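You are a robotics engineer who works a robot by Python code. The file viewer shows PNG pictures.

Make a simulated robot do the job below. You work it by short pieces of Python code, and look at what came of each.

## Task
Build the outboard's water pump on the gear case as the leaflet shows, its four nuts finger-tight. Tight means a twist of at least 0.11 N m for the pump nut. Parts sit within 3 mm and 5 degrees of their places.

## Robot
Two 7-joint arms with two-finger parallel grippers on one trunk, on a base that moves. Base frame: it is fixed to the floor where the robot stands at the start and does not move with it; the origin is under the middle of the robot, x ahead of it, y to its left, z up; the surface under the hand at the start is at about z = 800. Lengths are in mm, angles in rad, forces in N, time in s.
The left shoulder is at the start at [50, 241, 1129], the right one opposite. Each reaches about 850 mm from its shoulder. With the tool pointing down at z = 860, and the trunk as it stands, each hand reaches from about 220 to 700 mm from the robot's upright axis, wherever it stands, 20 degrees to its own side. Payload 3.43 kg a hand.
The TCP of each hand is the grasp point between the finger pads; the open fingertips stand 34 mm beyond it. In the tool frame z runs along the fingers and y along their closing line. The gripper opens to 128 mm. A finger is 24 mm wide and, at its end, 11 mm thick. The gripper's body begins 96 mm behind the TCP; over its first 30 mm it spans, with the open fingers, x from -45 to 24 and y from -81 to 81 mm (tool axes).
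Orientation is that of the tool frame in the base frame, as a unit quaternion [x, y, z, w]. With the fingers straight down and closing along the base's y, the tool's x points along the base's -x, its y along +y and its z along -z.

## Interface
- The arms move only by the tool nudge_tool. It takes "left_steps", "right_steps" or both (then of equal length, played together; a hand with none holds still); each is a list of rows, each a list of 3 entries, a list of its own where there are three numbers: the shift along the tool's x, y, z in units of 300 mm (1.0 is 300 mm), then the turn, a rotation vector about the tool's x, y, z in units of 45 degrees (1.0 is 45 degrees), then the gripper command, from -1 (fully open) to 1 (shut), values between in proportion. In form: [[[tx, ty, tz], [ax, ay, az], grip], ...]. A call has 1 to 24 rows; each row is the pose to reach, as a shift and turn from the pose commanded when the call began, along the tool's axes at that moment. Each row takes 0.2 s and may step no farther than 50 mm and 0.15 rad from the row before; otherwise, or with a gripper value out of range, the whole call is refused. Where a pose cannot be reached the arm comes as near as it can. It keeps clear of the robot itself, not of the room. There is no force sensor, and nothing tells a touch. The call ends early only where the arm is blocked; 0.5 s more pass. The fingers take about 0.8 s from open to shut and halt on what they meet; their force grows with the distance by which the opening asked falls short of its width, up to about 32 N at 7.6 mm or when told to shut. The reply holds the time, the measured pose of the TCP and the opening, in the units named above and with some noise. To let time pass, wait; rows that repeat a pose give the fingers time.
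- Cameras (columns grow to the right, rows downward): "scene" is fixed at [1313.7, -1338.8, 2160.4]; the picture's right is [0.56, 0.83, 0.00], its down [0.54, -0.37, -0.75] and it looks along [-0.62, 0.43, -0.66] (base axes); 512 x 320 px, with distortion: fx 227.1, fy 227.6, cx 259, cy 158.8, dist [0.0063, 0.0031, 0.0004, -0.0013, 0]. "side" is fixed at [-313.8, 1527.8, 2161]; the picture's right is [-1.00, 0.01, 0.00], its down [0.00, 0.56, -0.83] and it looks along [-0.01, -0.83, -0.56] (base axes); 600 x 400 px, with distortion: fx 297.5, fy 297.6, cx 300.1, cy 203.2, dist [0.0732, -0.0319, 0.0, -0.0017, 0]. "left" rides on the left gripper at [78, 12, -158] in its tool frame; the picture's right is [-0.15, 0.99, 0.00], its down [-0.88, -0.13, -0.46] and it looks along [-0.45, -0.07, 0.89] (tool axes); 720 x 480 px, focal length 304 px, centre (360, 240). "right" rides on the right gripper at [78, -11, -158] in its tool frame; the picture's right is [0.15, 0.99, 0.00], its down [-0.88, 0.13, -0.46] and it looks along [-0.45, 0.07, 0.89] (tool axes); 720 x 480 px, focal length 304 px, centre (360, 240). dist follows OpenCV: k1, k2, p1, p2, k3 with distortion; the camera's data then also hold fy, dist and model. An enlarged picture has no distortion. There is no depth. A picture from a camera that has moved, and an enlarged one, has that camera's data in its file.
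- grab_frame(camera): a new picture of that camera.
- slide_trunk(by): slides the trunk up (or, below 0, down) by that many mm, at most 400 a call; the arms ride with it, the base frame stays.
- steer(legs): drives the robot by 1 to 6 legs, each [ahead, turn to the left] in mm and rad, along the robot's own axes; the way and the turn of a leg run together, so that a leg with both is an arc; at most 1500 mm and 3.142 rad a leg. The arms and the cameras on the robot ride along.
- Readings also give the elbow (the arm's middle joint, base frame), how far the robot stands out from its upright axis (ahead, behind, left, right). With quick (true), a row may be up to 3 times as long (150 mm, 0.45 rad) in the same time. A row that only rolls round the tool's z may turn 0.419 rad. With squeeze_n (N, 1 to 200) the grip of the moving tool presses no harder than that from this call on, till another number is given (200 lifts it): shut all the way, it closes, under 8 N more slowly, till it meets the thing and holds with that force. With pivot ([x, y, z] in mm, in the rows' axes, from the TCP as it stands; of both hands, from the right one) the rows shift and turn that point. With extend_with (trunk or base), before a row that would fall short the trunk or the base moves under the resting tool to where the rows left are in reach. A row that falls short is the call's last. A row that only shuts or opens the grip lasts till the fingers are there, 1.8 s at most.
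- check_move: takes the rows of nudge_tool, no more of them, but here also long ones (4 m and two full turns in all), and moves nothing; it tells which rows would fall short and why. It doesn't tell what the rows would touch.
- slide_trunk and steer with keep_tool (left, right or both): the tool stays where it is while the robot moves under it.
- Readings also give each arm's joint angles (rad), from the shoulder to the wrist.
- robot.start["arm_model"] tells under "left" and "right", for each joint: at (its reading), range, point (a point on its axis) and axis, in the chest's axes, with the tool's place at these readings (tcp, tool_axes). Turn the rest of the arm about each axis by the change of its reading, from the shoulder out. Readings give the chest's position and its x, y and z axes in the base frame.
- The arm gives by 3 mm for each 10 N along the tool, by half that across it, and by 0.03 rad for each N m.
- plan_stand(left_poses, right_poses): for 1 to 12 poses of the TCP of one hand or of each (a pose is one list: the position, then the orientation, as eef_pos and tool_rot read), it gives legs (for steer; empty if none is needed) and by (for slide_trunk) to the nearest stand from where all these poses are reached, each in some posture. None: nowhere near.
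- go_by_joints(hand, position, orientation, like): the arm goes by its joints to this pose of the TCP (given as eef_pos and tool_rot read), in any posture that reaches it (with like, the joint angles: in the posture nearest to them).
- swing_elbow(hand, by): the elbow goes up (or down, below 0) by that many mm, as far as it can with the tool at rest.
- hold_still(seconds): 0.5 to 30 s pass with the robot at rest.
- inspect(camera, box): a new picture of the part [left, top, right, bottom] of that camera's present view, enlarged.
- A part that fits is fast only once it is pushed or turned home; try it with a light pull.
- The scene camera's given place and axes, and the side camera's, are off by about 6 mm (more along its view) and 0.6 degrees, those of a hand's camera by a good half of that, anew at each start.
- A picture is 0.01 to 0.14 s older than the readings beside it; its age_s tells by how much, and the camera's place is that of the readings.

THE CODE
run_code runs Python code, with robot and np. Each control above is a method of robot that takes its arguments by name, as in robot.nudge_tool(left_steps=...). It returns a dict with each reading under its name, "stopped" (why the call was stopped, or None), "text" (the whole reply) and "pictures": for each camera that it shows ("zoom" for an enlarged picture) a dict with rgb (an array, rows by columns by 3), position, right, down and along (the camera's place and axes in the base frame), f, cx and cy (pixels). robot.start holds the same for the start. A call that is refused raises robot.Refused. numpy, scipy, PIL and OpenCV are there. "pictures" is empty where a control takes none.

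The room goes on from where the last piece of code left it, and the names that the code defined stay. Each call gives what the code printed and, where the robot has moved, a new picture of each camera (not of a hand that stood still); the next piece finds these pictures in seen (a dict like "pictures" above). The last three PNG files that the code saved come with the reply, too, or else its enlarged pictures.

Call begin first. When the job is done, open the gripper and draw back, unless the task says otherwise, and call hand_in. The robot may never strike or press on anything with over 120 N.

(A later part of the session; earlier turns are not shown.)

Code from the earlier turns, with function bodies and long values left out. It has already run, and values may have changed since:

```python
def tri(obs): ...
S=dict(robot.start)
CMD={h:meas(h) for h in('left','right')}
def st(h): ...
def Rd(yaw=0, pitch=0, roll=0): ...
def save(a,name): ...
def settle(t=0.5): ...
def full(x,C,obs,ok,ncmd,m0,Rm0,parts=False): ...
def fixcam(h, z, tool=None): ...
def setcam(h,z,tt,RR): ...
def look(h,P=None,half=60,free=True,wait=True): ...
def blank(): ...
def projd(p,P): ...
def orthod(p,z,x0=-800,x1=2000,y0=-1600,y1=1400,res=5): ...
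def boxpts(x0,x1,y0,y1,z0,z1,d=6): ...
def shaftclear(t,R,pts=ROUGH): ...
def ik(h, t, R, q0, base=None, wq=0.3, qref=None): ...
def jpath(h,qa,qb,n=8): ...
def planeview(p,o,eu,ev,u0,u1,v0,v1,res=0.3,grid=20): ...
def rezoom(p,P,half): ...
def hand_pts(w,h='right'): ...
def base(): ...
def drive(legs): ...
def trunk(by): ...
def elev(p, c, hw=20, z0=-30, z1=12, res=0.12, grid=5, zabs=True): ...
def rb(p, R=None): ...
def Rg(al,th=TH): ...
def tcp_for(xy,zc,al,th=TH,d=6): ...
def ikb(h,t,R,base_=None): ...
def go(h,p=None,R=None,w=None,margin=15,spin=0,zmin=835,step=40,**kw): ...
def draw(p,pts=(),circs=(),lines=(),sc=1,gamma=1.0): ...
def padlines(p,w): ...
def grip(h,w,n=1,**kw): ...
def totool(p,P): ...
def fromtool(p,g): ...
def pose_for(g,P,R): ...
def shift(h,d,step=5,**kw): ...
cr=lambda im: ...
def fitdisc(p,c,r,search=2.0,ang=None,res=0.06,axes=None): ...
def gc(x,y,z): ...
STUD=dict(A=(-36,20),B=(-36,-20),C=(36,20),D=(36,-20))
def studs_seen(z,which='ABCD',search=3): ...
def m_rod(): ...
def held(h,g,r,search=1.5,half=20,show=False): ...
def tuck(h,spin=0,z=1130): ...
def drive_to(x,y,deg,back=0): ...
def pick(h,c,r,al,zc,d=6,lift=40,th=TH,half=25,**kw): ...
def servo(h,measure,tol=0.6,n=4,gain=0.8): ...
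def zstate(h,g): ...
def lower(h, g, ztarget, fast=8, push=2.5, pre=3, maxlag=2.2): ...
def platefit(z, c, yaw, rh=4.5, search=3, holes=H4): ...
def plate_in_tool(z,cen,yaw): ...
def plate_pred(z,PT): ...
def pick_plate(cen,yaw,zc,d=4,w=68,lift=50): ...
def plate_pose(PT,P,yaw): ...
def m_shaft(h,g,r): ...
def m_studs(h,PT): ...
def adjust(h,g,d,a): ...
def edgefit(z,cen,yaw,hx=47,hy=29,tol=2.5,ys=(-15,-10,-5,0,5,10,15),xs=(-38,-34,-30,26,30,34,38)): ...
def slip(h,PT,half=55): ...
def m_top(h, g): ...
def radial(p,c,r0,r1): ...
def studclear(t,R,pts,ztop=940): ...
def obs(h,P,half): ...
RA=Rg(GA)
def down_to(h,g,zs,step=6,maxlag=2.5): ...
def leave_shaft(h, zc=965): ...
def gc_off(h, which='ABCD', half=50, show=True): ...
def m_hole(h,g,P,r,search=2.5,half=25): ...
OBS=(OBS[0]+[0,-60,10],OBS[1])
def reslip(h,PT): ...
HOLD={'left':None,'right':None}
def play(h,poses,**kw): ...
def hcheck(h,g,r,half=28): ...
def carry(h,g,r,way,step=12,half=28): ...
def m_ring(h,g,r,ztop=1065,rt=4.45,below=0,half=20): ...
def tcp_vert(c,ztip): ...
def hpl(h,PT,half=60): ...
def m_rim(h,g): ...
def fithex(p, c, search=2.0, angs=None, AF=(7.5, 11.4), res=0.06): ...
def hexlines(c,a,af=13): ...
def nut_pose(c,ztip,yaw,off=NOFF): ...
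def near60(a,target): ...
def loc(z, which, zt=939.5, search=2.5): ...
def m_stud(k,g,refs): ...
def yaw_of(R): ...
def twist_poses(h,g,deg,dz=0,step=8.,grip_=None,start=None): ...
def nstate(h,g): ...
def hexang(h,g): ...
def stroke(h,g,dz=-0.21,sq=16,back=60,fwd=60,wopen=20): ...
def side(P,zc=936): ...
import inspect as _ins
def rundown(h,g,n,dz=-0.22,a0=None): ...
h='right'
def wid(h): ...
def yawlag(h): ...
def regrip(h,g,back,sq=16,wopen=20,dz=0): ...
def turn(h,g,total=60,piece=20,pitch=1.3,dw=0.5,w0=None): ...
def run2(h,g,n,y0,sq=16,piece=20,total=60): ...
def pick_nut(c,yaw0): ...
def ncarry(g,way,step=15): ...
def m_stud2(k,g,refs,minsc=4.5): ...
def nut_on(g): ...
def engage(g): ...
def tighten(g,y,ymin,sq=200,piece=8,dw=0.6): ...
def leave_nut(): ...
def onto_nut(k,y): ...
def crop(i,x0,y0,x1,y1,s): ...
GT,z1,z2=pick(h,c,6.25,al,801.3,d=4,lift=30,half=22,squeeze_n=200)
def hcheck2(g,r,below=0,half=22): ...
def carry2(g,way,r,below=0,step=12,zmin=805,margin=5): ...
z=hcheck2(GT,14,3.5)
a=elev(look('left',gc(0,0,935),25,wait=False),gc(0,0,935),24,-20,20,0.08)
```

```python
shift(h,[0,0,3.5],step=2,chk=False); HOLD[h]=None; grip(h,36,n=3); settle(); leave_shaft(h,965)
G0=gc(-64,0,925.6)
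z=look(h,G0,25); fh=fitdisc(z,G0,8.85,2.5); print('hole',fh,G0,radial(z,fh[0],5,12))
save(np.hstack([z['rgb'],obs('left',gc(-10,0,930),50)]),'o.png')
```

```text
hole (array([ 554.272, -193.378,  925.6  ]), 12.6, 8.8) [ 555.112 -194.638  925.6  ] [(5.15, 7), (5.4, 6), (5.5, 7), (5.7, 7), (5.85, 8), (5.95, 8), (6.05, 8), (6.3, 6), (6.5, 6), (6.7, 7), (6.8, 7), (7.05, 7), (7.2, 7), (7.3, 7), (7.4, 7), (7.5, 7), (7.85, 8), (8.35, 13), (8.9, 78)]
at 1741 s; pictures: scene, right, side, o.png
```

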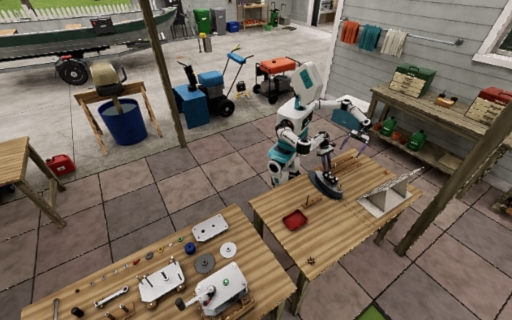

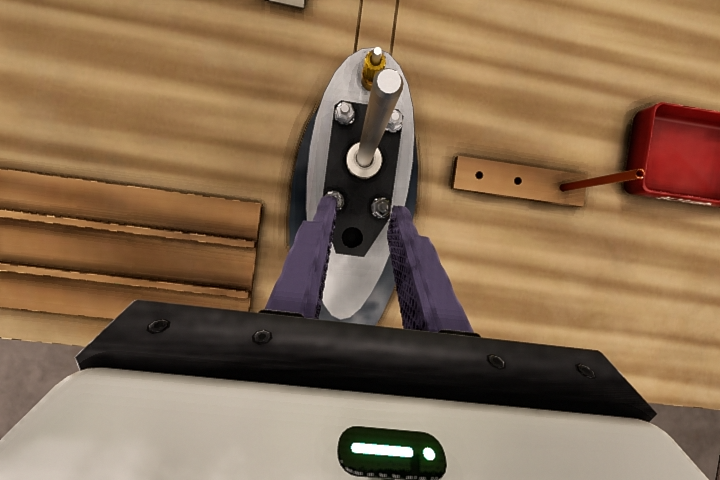

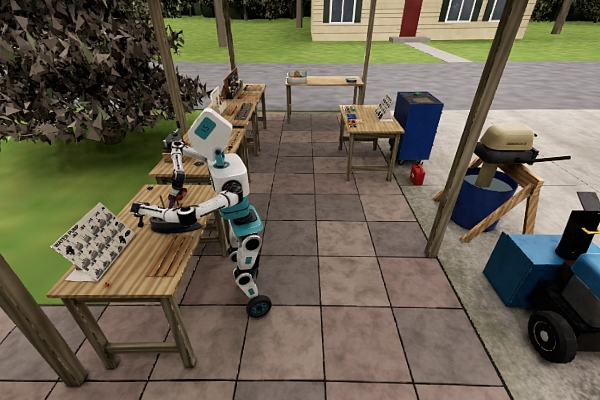

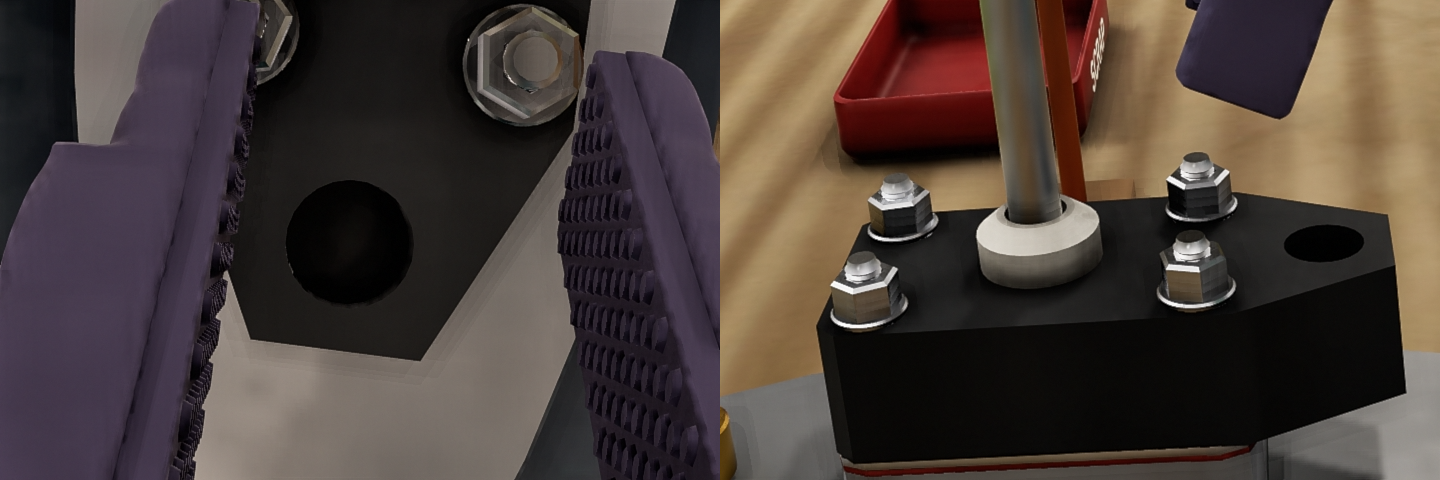

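```python
z0=look(h)
for r in 'ABCD':
    Q=gc(*STUD[r],939.5); zz=rezoom(z0,Q,12); f=fitdisc(zz,Q,3.0,2.0); print(r,f[0]-Q,f[1:])
zz=rezoom(z0,G0,14); f=fitdisc(zz,G0,8.87,2.5); print('hole',f[0]-G0,f[1:])
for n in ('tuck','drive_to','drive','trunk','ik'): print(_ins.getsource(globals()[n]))
print(OBS,base())
cg=np.array([774,338,822.])
for hd in (10,0,-5,-10):
    b=(108.7,-206.2,np.radians(hd))
    print(hd,'pick',[(al,th,ikb('left',*tcp_for(cg,813,al,th,4),b)) for al,th in ((25,25),(25,15))])
    print('   put',[(al,th,ikb('left',*tcp_for(G0,928,al,th,4),b)) for al,th in ((0,25),(-20,25),(-10,15))])
save(zz['rgb'],'o.png')
```

```text
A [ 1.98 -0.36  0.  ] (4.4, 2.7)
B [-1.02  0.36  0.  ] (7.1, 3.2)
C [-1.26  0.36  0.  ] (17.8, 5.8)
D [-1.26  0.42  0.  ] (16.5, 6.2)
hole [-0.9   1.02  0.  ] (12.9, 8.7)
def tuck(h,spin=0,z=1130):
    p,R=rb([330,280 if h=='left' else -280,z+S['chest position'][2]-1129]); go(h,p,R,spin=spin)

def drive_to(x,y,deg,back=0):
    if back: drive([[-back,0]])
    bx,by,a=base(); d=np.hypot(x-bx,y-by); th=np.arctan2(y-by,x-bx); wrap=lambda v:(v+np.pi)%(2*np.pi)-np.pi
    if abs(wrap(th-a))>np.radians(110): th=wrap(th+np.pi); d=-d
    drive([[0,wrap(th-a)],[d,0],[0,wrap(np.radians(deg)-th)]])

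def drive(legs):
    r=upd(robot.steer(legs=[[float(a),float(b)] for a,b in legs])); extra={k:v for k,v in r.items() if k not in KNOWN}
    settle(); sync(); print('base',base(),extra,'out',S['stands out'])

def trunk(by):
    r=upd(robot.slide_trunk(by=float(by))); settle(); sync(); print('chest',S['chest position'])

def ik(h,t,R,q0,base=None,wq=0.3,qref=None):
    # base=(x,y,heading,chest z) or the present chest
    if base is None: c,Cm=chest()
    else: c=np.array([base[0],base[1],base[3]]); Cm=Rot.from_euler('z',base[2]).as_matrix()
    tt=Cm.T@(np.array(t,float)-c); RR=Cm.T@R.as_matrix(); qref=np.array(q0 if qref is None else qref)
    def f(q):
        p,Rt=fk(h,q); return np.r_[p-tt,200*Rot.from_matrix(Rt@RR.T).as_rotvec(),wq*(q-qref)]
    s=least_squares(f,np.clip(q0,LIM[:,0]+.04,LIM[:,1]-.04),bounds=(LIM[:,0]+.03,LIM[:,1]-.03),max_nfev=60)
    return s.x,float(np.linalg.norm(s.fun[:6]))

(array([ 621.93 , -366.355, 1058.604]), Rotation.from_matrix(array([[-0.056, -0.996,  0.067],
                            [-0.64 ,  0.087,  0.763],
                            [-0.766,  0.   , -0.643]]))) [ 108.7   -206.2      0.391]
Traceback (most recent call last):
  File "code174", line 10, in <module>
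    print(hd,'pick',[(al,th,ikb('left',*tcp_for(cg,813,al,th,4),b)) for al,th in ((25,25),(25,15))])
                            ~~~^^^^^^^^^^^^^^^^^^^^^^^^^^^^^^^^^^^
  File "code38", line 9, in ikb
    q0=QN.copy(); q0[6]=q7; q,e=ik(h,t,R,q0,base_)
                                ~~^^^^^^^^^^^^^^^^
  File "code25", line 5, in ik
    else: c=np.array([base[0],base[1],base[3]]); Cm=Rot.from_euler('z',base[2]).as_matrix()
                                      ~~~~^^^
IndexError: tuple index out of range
at 1741 s; pictures: scene, side, 3709_zoom.png, 3710_zoom.png, 3711_zoom.png
```

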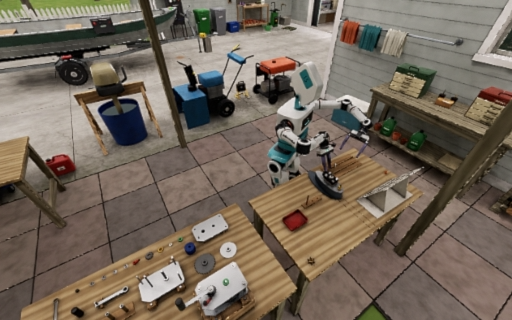

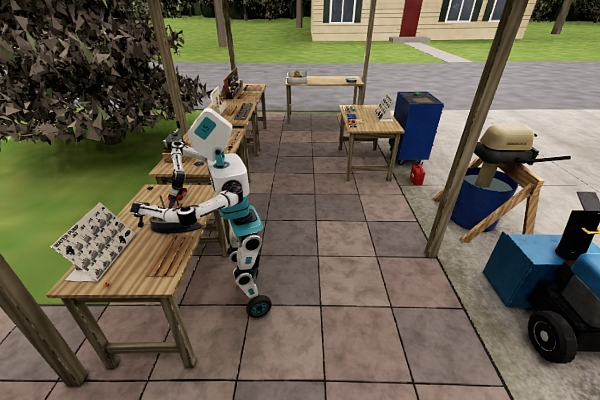

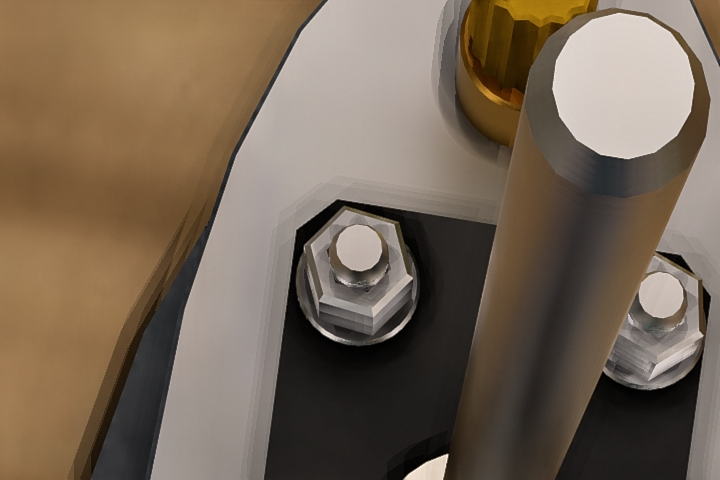

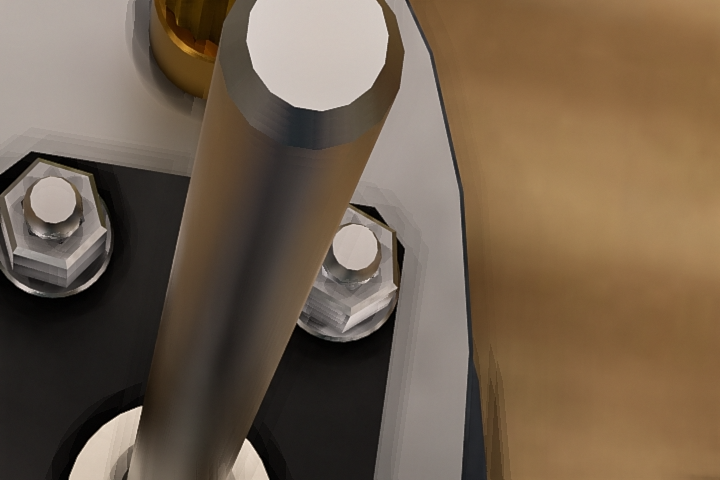

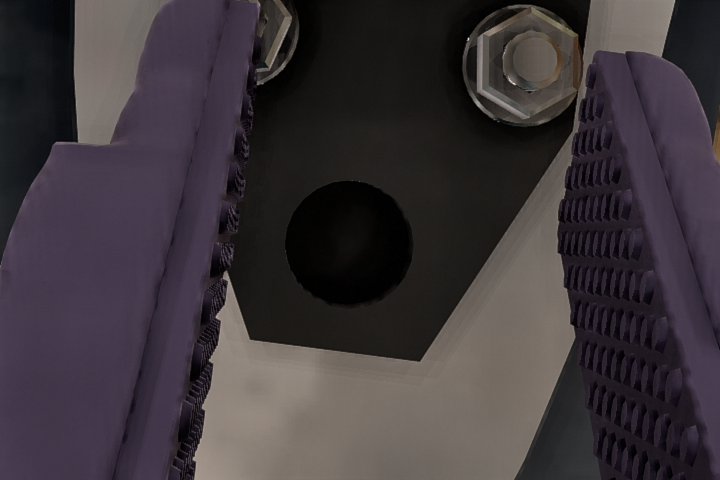

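```python
HOFF=np.array([0.1,0.65,0])
for hd in (10,0,-5,-10):
    b=(108.7,-206.2,np.radians(hd),1190)
    print(hd,'pick',[(al,th,ikb('left',*tcp_for(cg,813,al,th,4),b)) for al,th in ((25,25),(25,15))])
    print('   put',[(al,th,ikb('left',*tcp_for(G0,928,al,th,4),b)) for al,th in ((0,25),(-20,25),(-10,15))])
    print('   obs',ikb('right',*OBS,b))
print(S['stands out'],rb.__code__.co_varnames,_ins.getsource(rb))
print(S['right_joint angles'],S['left_joint angles'])
```

```text
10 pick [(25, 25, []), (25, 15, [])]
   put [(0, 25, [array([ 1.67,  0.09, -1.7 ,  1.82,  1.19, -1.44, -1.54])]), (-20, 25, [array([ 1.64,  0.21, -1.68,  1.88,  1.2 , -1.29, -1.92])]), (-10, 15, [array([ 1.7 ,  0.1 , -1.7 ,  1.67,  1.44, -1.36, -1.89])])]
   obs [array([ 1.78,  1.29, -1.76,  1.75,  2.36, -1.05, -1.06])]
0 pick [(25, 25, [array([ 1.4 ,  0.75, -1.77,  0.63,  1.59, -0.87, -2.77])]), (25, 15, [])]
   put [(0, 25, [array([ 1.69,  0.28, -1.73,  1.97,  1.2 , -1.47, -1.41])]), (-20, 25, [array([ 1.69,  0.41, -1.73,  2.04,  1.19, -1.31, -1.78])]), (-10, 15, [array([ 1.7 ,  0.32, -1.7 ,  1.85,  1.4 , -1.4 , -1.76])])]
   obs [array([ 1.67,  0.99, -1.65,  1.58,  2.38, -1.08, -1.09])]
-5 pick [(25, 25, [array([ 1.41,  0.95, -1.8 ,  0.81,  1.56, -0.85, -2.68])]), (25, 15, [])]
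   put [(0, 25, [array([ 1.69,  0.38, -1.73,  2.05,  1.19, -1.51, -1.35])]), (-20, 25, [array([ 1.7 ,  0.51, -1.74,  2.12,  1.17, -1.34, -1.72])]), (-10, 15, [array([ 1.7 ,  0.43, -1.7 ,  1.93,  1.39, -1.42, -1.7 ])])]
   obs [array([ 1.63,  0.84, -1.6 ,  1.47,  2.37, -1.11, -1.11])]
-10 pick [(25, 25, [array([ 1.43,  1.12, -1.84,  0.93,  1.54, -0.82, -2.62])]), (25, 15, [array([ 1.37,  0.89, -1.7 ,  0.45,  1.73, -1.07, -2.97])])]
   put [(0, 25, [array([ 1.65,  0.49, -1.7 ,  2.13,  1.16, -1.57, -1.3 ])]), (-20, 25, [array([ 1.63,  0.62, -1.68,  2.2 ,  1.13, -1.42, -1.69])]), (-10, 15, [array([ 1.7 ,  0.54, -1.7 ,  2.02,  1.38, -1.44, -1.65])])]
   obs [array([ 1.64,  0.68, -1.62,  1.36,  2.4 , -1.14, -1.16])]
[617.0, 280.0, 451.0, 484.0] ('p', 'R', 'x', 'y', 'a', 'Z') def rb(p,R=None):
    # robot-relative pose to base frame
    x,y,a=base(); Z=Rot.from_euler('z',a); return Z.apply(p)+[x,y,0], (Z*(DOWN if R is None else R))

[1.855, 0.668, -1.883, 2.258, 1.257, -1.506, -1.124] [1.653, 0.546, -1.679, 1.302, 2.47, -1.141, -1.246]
at 1741 s; pictures: none, as the robot has not moved
```

```python
go('right',CMD['right'][0]+[-25,0,40],margin=5); go('right',[520,-330,1060],Rg(-10,15),w=60)
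go('left',[400,200,1080],Rg(50,25),w=40)
print(S['stands out'])
drive([[0,np.radians(-6)-base()[2]]])
st('left'); st('right')
z=look('left',cg,40); save(z['rgb'],'o.png')
```

```text
[461.0, 280.0, 550.0, 580.0]
base [ 108.8  -205.7    -0.11] {} out [461.0, 280.0, 550.0, 580.0]
left t 1748.8 pos [ 559.9    7.  1080.6] err [0. 0. 0.] rot err deg [0. 0. 0.] w 40.1 q [2.213, 0.956, -1.998, 2.255, 1.484, -1.499, -1.417]
right t 1748.8 pos [ 405.7 -514.6 1059.2] err [0. 0. 0.] rot err deg [0. 0. 0.] w 60.5 q [2.073, 1.182, -1.791, 2.457, 1.63, -1.651, -1.328]
at 1749 s; pictures: scene, right, left, side, o.png
```

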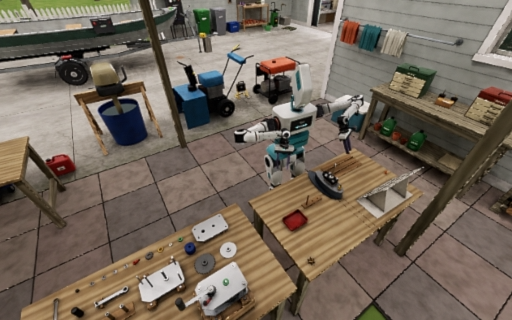

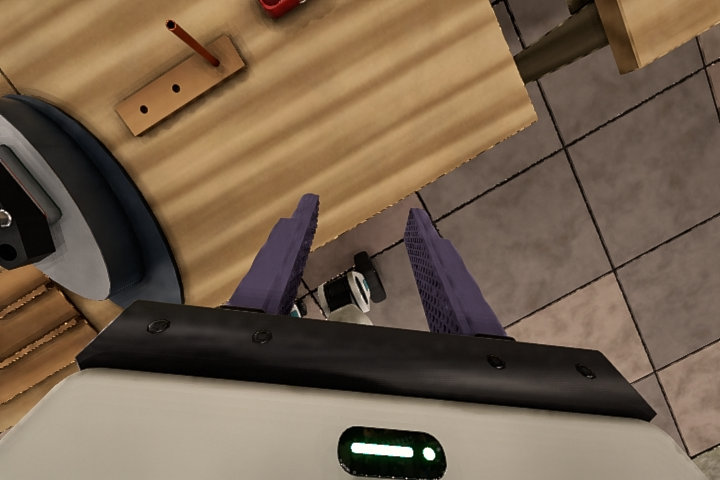

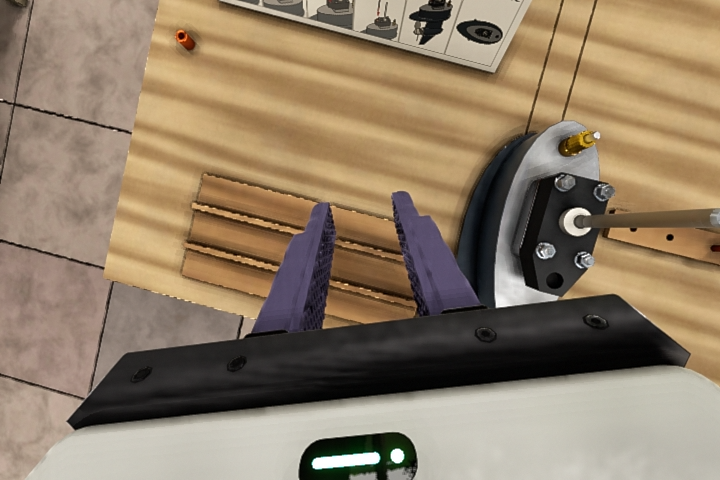

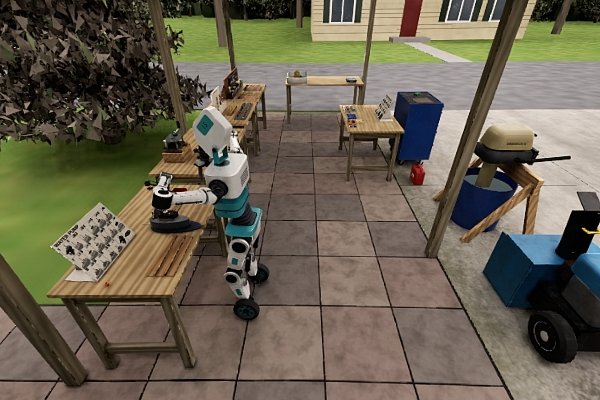

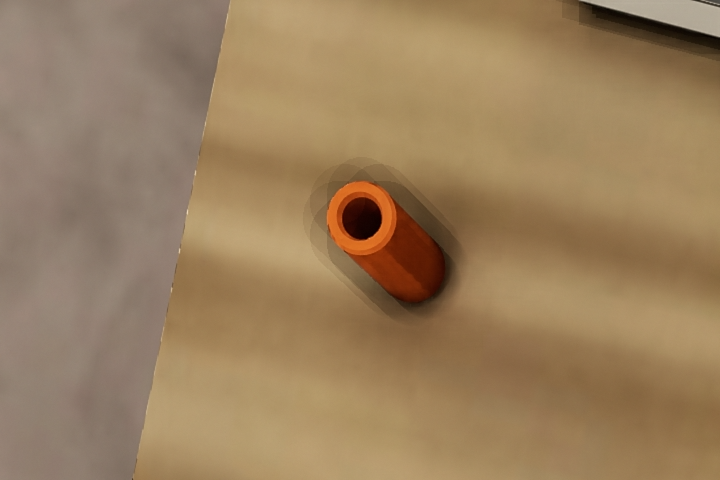

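```python
h='left'
go(h,[640,230,960],Rg(25,25)); za=look(h,cg,22)
go(h,*tcp_for(cg,870,25,25,4)); zb=look(h,cg,18)
go('right',[560,-450,1060],Rd(130,20)); go('right',*OBS)
save(np.hstack([za['rgb'],zb['rgb']]),'o.png')
```

```text
at 1757 s; pictures: scene, right, left, side, o.png
```

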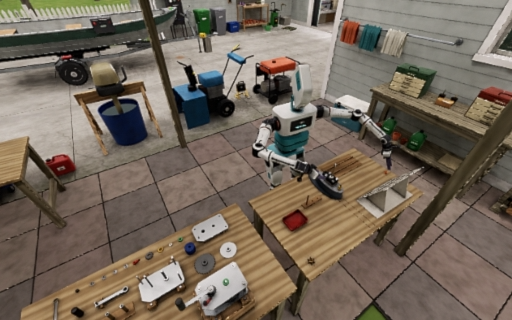

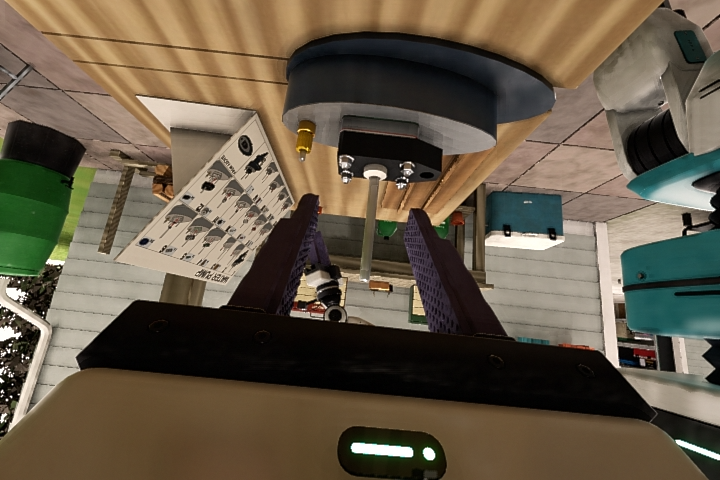

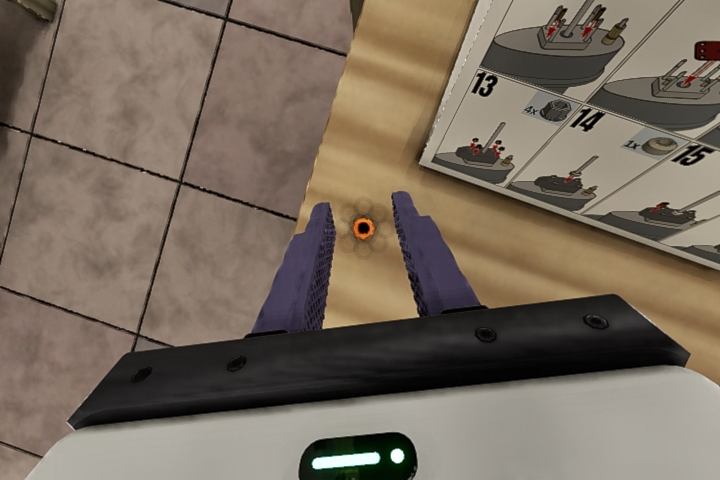

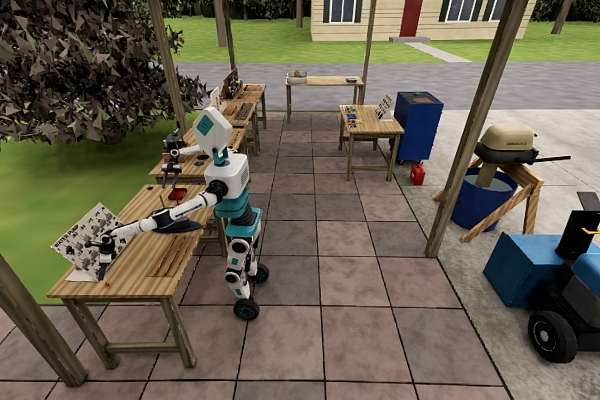

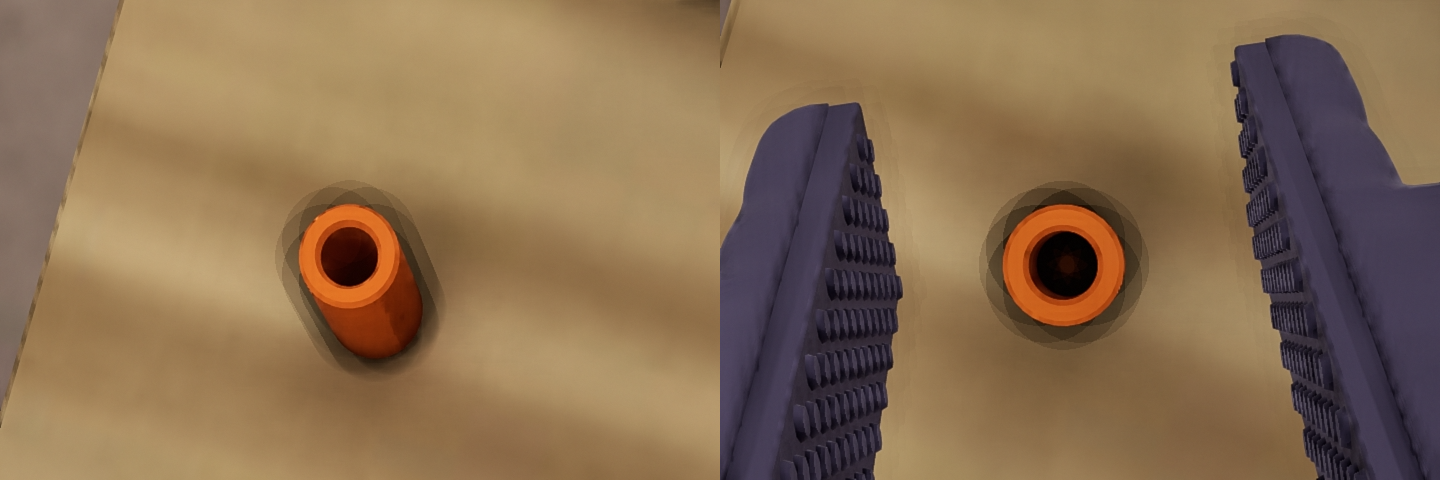

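```python
X,res=tri([(za,349.5,256.5),(zb,343.5,265.5)]); print(X,res)
fb=fitdisc(zb,X,8.6,1.5); print(fb,radial(zb,fb[0],3,11))
fa=fitdisc(za,X-[0,0,0.8],4.8,1.5); print(fa)
save(np.hstack([elev(za,X,16,-32,10,0.08),elev(z,X,16,-32,10,0.08)]),'o.png')
```

```text
[770.408 338.547 822.786] [0.46, 0.46]
(array([770.108, 338.907, 822.786]), 15.0, 3.4) [(3.05, 9), (3.4, 8), (3.6, 11), (4.05, 21), (4.85, 138), (5.7, 41), (7.85, 26), (8.6, 88), (9.45, 4), (10.0, 4)]
(array([771.008, 338.487, 821.986]), 16.8, 3.8)
at 1757 s; pictures: o.png
```

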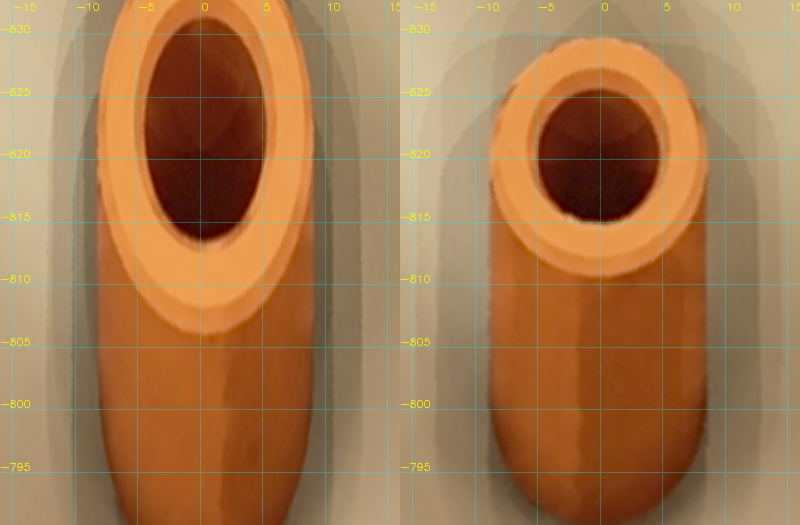

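```python
cg=np.array([770.3,338.7,822.3]); al=25
go(h,*tcp_for(cg,832,al,25,5),w=34,zmin=820,step=10); z=look(h,cg,16); f=fitdisc(z,cg,8.6,2); print(f); cg=f[0]
GT,z1,z2=pick(h,cg,8.6,al,813.2,d=5,lift=30,half=16,squeeze_n=200); HOLD[h]=wid(h)
save(np.hstack([z1['rgb'],z2['rgb']]),'o.png')
```

```text
(array([770.6 , 338.34, 822.3 ]), 15.0, 4.4)
left t 1760.9 pos [763.5 337.2 848.2] err [ 0.598  2.449 -0.886] rot err deg [-0.206  0.126 -0.201] w 33.9 q [1.445, 0.967, -2.0, 0.822, 1.686, -0.738, -2.665]
gripped w 16.0 (array([770.18, 340.8 , 822.3 ]), 11.1, 4.4) in tool [-4.165  0.088 27.091]
lifted w 16.0 (12.7, 4.0) moved [-0.026 -0.08  -0.012]
at 1764 s; pictures: scene, left, side, o.png
```

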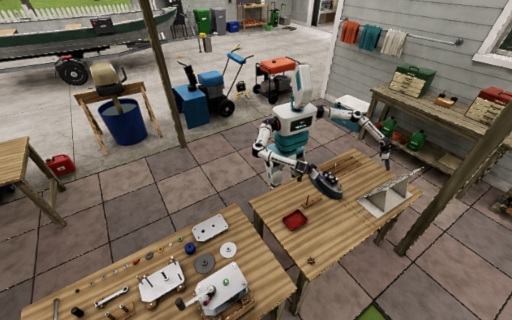

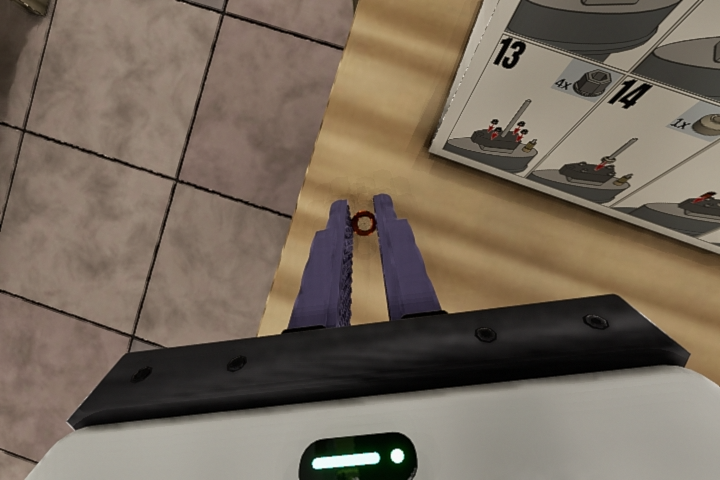

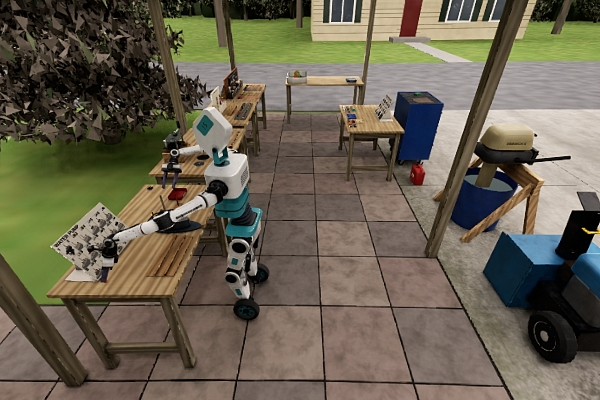

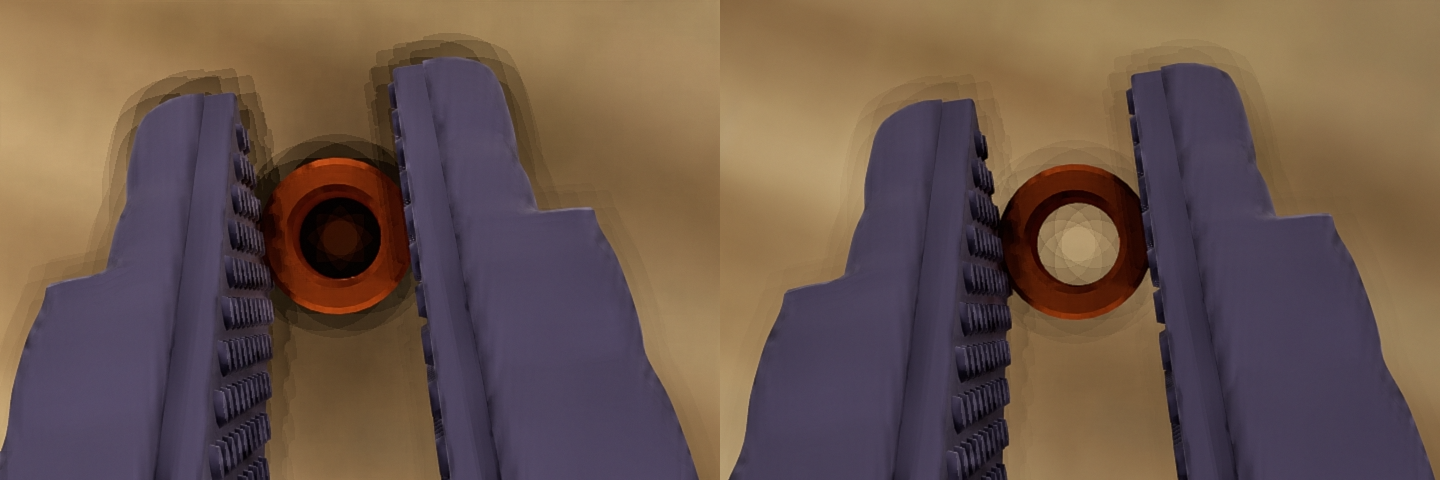

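```python
z=carry2(GT,[((740,300,900),Rg(25)),((600,60,985),Rg(10)),((530,-150,985),RA),(G0+[-22,0,32],RA)],8.6)
z0=look(h); OFFS={}
for r in 'ABCD':
    Q=gc(*STUD[r],939.5); zz=rezoom(z0,Q,12); f=fitdisc(zz,Q,3.0,2.5); print(r,f[0]-Q,f[1:]); OFFS[r]=f[0]-Q
zz=rezoom(z0,G0,22); f=fitdisc(zz,G0,8.87,2.5); print('hole',f[0]-G0,f[1:])
c=fromtool(z0,GT); print(c)
b=elev(look('right',c-[10,0,0]*np.array(-1)-[0,0,15],30,wait=False),c,24,-36,12,0.1)
save(np.hstack([zz['rgb'],b]),'o.png')
```

```text
grip [0.06 0.   0.  ] (13.9, 3.6) 16.0
  grip [0.06 0.   0.  ] (13.2, 3.0) 16.0
  grip [0. 0. 0.] (11.8, 3.3) 16.0
  grip [0.12 0.   0.  ] (14.2, 3.5) 16.0
A [-0.6  -0.42  0.  ] (10.2, 4.6)
B [-0.54 -0.3   0.  ] (12.7, 5.9)
C [-0.84 -0.36  0.  ] (18.3, 10.0)
D [-0.78 -0.24  0.  ] (17.0, 8.6)
hole [-0.24  0.36  0.  ] (14.4, 7.4)
[ 532.854 -195.043  957.701]
at 1781 s; pictures: scene, left, side, o.png
```

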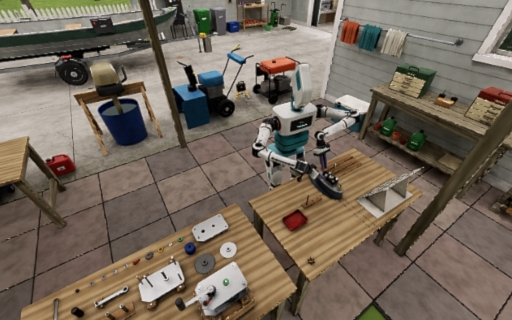

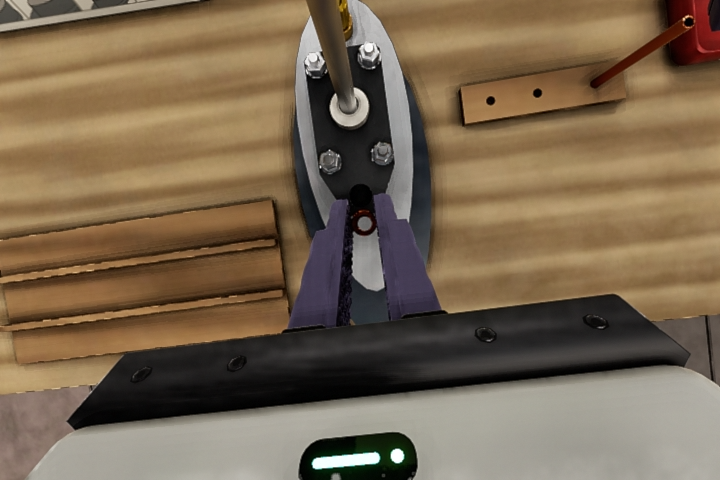

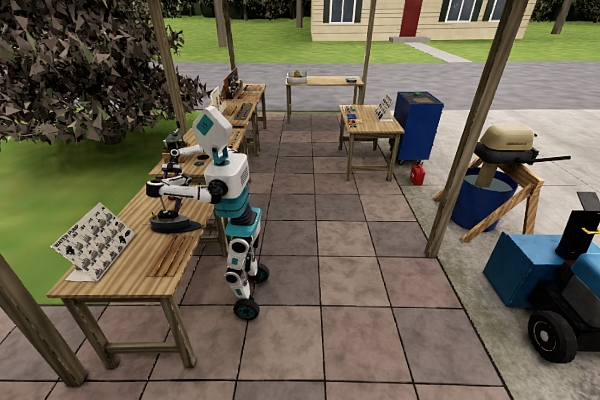

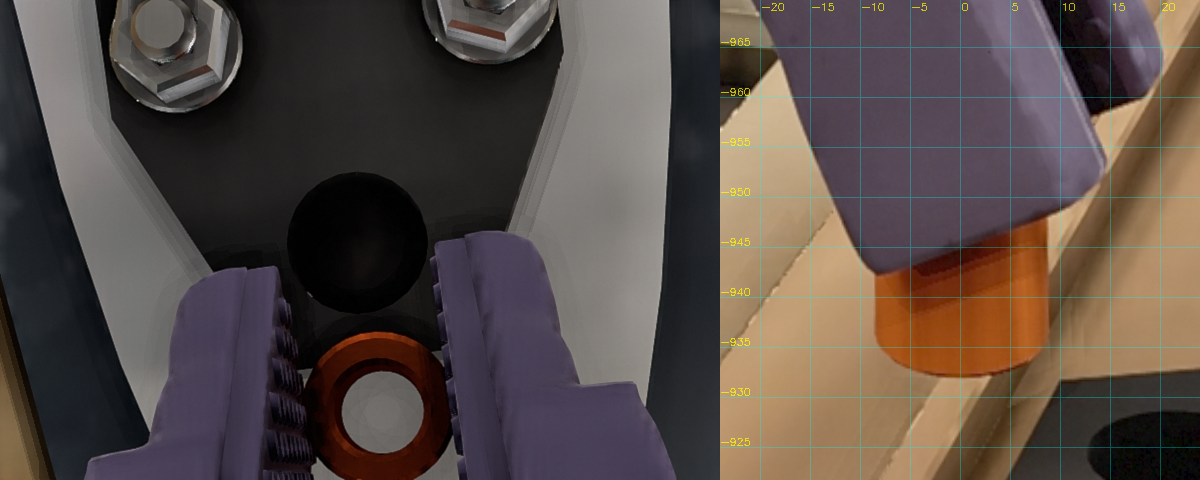

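```python
HOFF=np.array([0.2,0.7,0])
def m_nose(g,refs='AB',bore=None):
    def m():
        z0=look(h); O=[]; sc=[]
        for r in refs:
            Q=gc(*STUD[r],939.5); zz=rezoom(z0,Q,12); f=fitdisc(zz,Q,3.0,2.2); O.append(f[0]-Q); sc.append(f[1])
        O=np.array(O); c=fromtool(z0,g); T=G0+HOFF+O.mean(0); sp=np.abs(O-O.mean(0)).max(); print('  part',c,'hole',T,'spread %.2f'%sp,sc); assert sp<0.4 and min(sc)>4.5
        return T-c,z0
    return m
zz=rezoom(z0,c,14); fb=fitdisc(zz,c-[0,0,21.5],4.85,1.5); print('bottom bore',fb[0]-c,fb[1:]); GB=totool(zz,fb[0])
go(h,*pose_for(GT,G0+[-0.2,0.4,26.5],RA),step=6,margin=5)
z=servo(h,m_nose(GB),tol=0.4)
b=elev(look('right',G0+[0,0,8],22,wait=False),G0,24,-12,24,0.075)
save(np.hstack([rezoom(z,G0+[0,0,25],22)['rgb'],b]),'o.png')
```

```text
bottom bore [  0.12   0.54 -21.5 ] (16.0, 4.6)
  part [ 555.439 -193.209  930.433] hole [ 554.862 -194.178  925.6  ] spread 0.03 [7.1, 9.5]
  off [-0.576 -0.969 -4.833]
  part [ 555.334 -193.448  930.409] hole [ 554.742 -194.418  925.6  ] spread 0.03 [7.2, 9.5]
  off [-0.592 -0.97  -4.809]
  part [ 555.191 -194.739  930.516] hole [ 555.042 -193.998  925.6  ] spread 0.03 [8.1, 8.6]
  off [-0.148  0.741 -4.916]
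  part [ 555.241 -194.6    930.52 ] hole [ 555.012 -193.938  925.6  ] spread 0.00 [7.3, 8.5]
  off [-0.229  0.662 -4.92 ]
not converged
at 1785 s; pictures: scene, left, side, o.png
```

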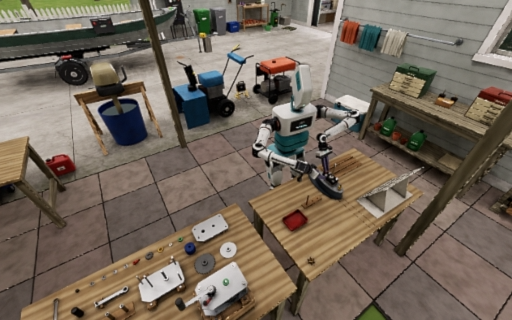

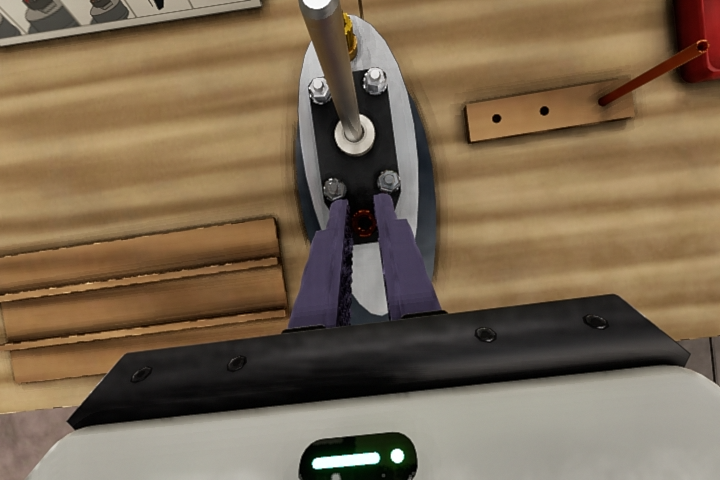

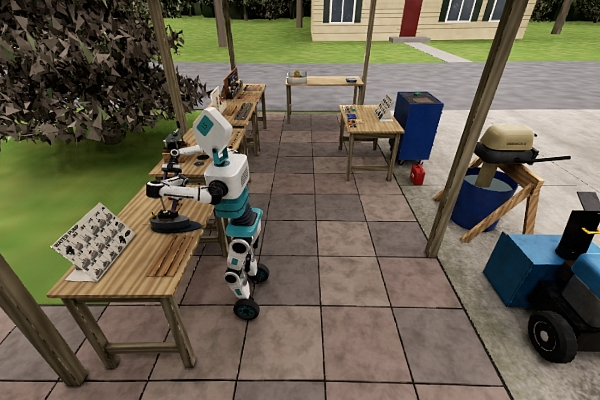

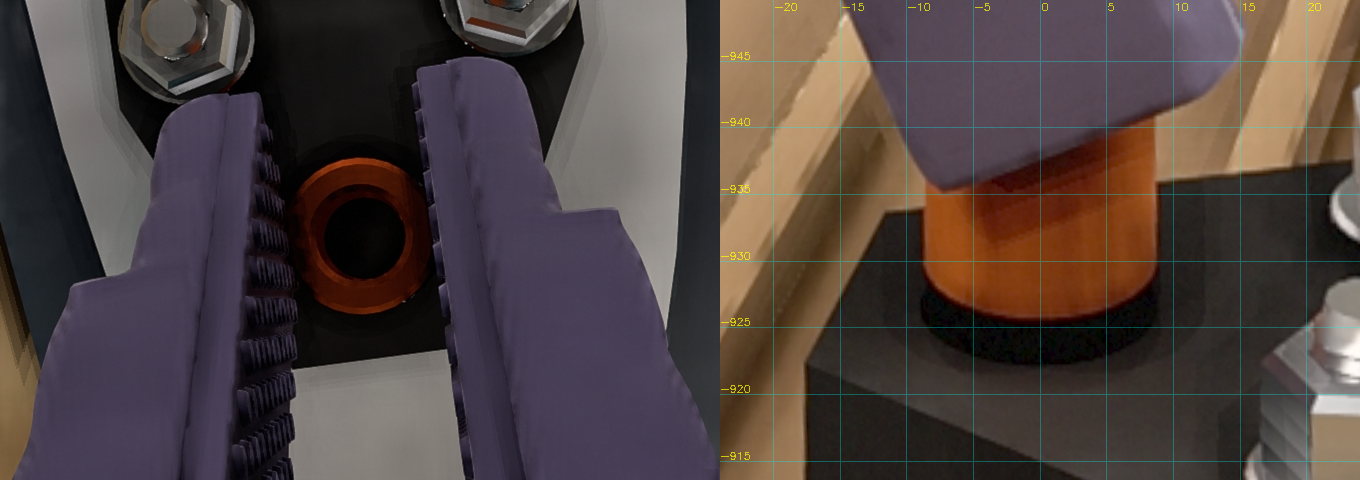

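```python
m=m_nose(GB); d,z=m(); print(d)
shift(h,[0,0,-2.5],step=2,chk=False); d,z=m(); print(d)
if np.linalg.norm(d[:2])>0.6: shift(h,[0.5*d[0],0.5*d[1],0],chk=False); d,z=m(); print(d)
down_to(h,GT,[947.5,946,944,941],step=1.5,maxlag=2.8)
b=elev(look('right',G0+[0,0,8],22,wait=False),G0,24,-12,24,0.075)
save(np.hstack([look(h,G0+[0,0,20],22)['rgb'],b]),'o.png')
```

```text
part [ 554.258 -193.629  929.699] hole [ 554.112 -194.418  925.6  ] spread 0.06 [6.4, 9.0]
[-0.146 -0.788 -4.099]
  part [ 555.132 -193.304  927.372] hole [ 555.072 -193.968  925.6  ] spread 0.06 [8.2, 9.8]
[-0.06  -0.664 -1.772]
  part [ 555.336 -193.502  927.053] hole [ 554.472 -193.608  925.6  ] spread 0.09 [6.8, 9.1]
[-0.863 -0.106 -1.453]
  part z 947.8 tool-cmd [0.509 0.443 0.342] w 16.0
  part z 948.0 tool-cmd [-0.48  -0.018  1.933] w 16.0
  part z 943.2 tool-cmd [-0.431 -0.441 -0.758] w 16.0
  part z 940.9 tool-cmd [-1.327  0.212 -0.059] w 16.0
at 1792 s; pictures: scene, left, side, o.png
```

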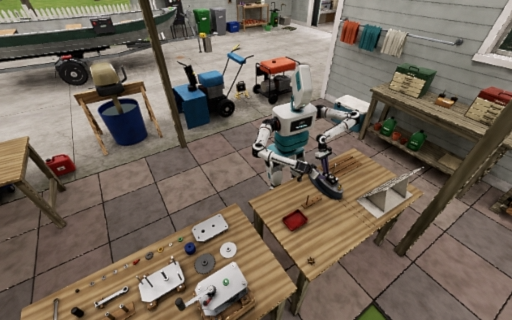

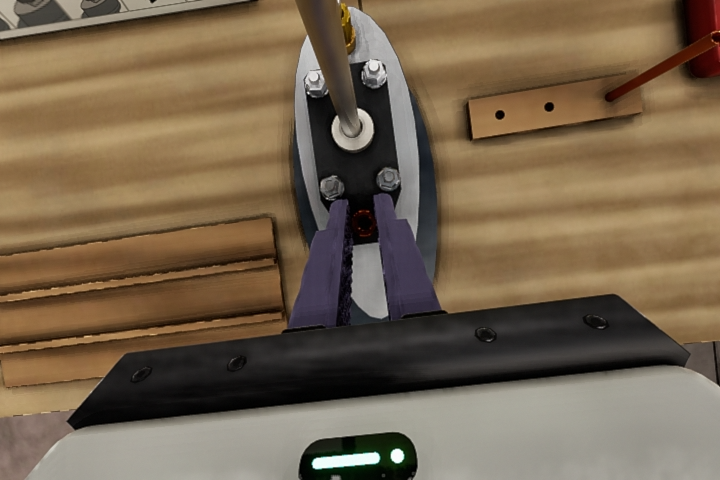

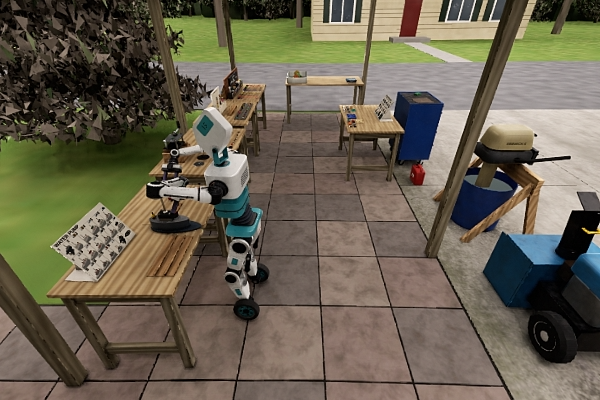

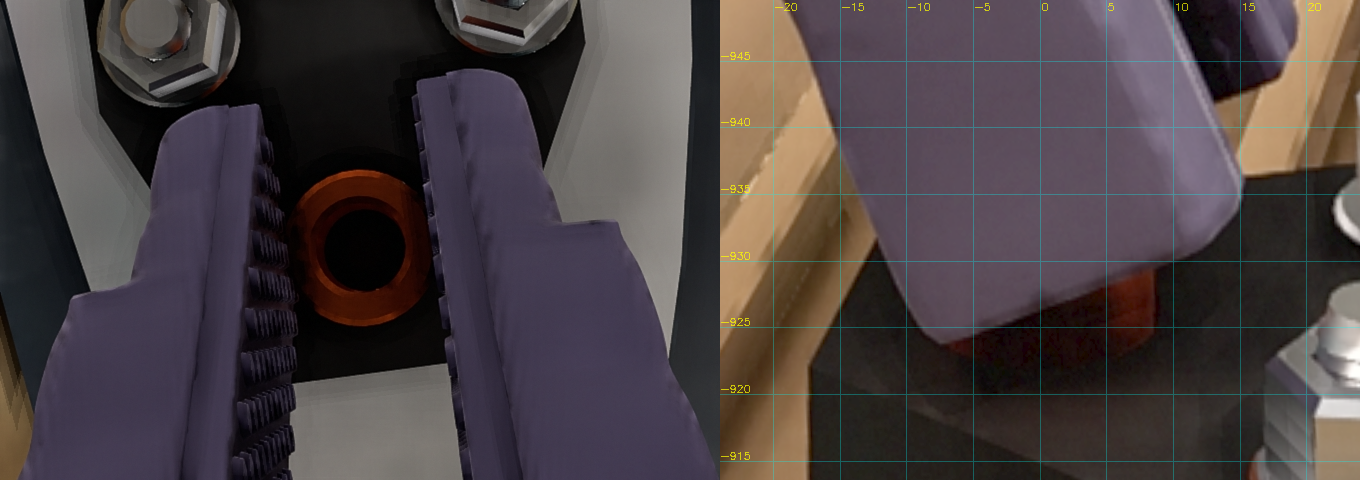

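```python
for zt in (939.5,938,936.5,935,933.5,932,930.5):
    shift(h,[0,0,zt-fromtool({'tool':CMD[h]},GT)[2]],step=1.5,chk=False); pz,lag=zstate(h,GT)
    if lag>3.2: break
z=look(h,fromtool({'tool':CMD[h]},GT),18,free=False); f=fitdisc(z,fromtool(z,GT),8.6,1.5); print(totool(z,f[0])-GT,f[1:])
b=elev(look('right',G0+[0,0,8],22,wait=False),G0,24,-12,24,0.075)
save(np.hstack([z['rgb'],b]),'o.png')
```

```text
part z 939.8 tool-cmd [0.569 0.07  0.329] w 16.0
  part z 938.5 tool-cmd [ 0.865 -0.656  0.481] w 16.0
  part z 938.0 tool-cmd [ 0.632 -0.356  1.526] w 16.0
  part z 938.1 tool-cmd [ 0.595 -0.391  3.022] w 16.0
  part z 939.0 tool-cmd [ 0.396 -0.151  5.475] w 16.0
[ 0.054 -0.001  0.026] (11.7, 3.1)
at 1798 s; pictures: scene, side, o.png
```

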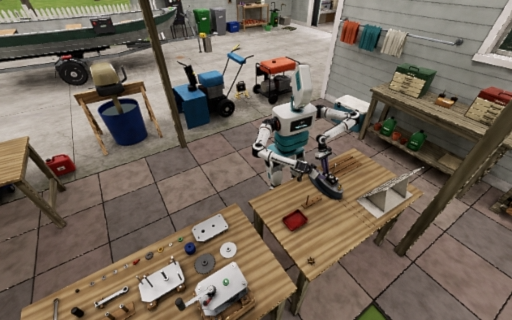

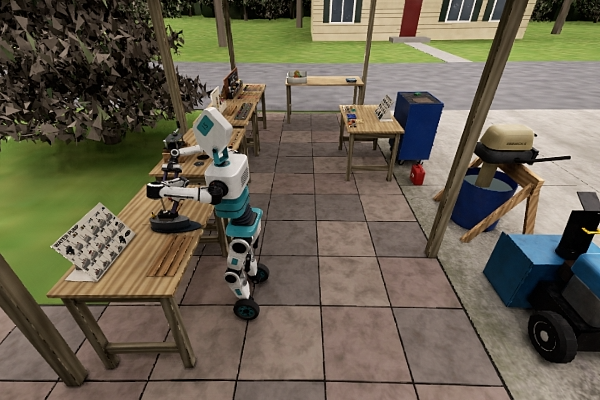

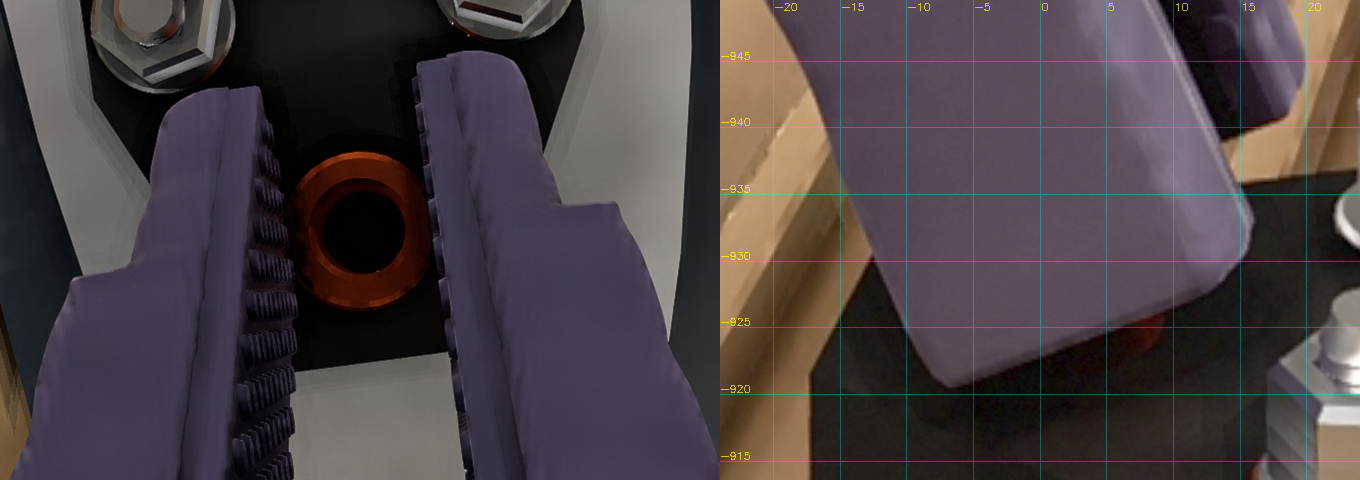

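```python
for zt in (937,939.5,941):
    shift(h,[0,0,zt-fromtool({'tool':CMD[h]},GT)[2]],step=2,chk=False); pz,lag=zstate(h,GT)
z=look(h,fromtool({'tool':CMD[h]},GT),18,free=False); f=fitdisc(z,fromtool(z,GT),8.6,1.5); print(totool(z,f[0])-GT,f[1:])
b=elev(look('right',G0+[0,0,8],22,wait=False),G0,24,-12,24,0.075)
save(np.hstack([z['rgb'],b]),'o.png')
```

```text
part z 937.7 tool-cmd [ 0.787 -1.123  0.725] w 16.0
  part z 939.5 tool-cmd [ 0.287 -0.266 -0.007] w 16.0
  part z 940.7 tool-cmd [ 0.848 -0.183 -0.308] w 16.0
[ 0.053 -0.061  0.025] (11.9, 3.1)
at 1802 s; pictures: scene, side, o.png
```

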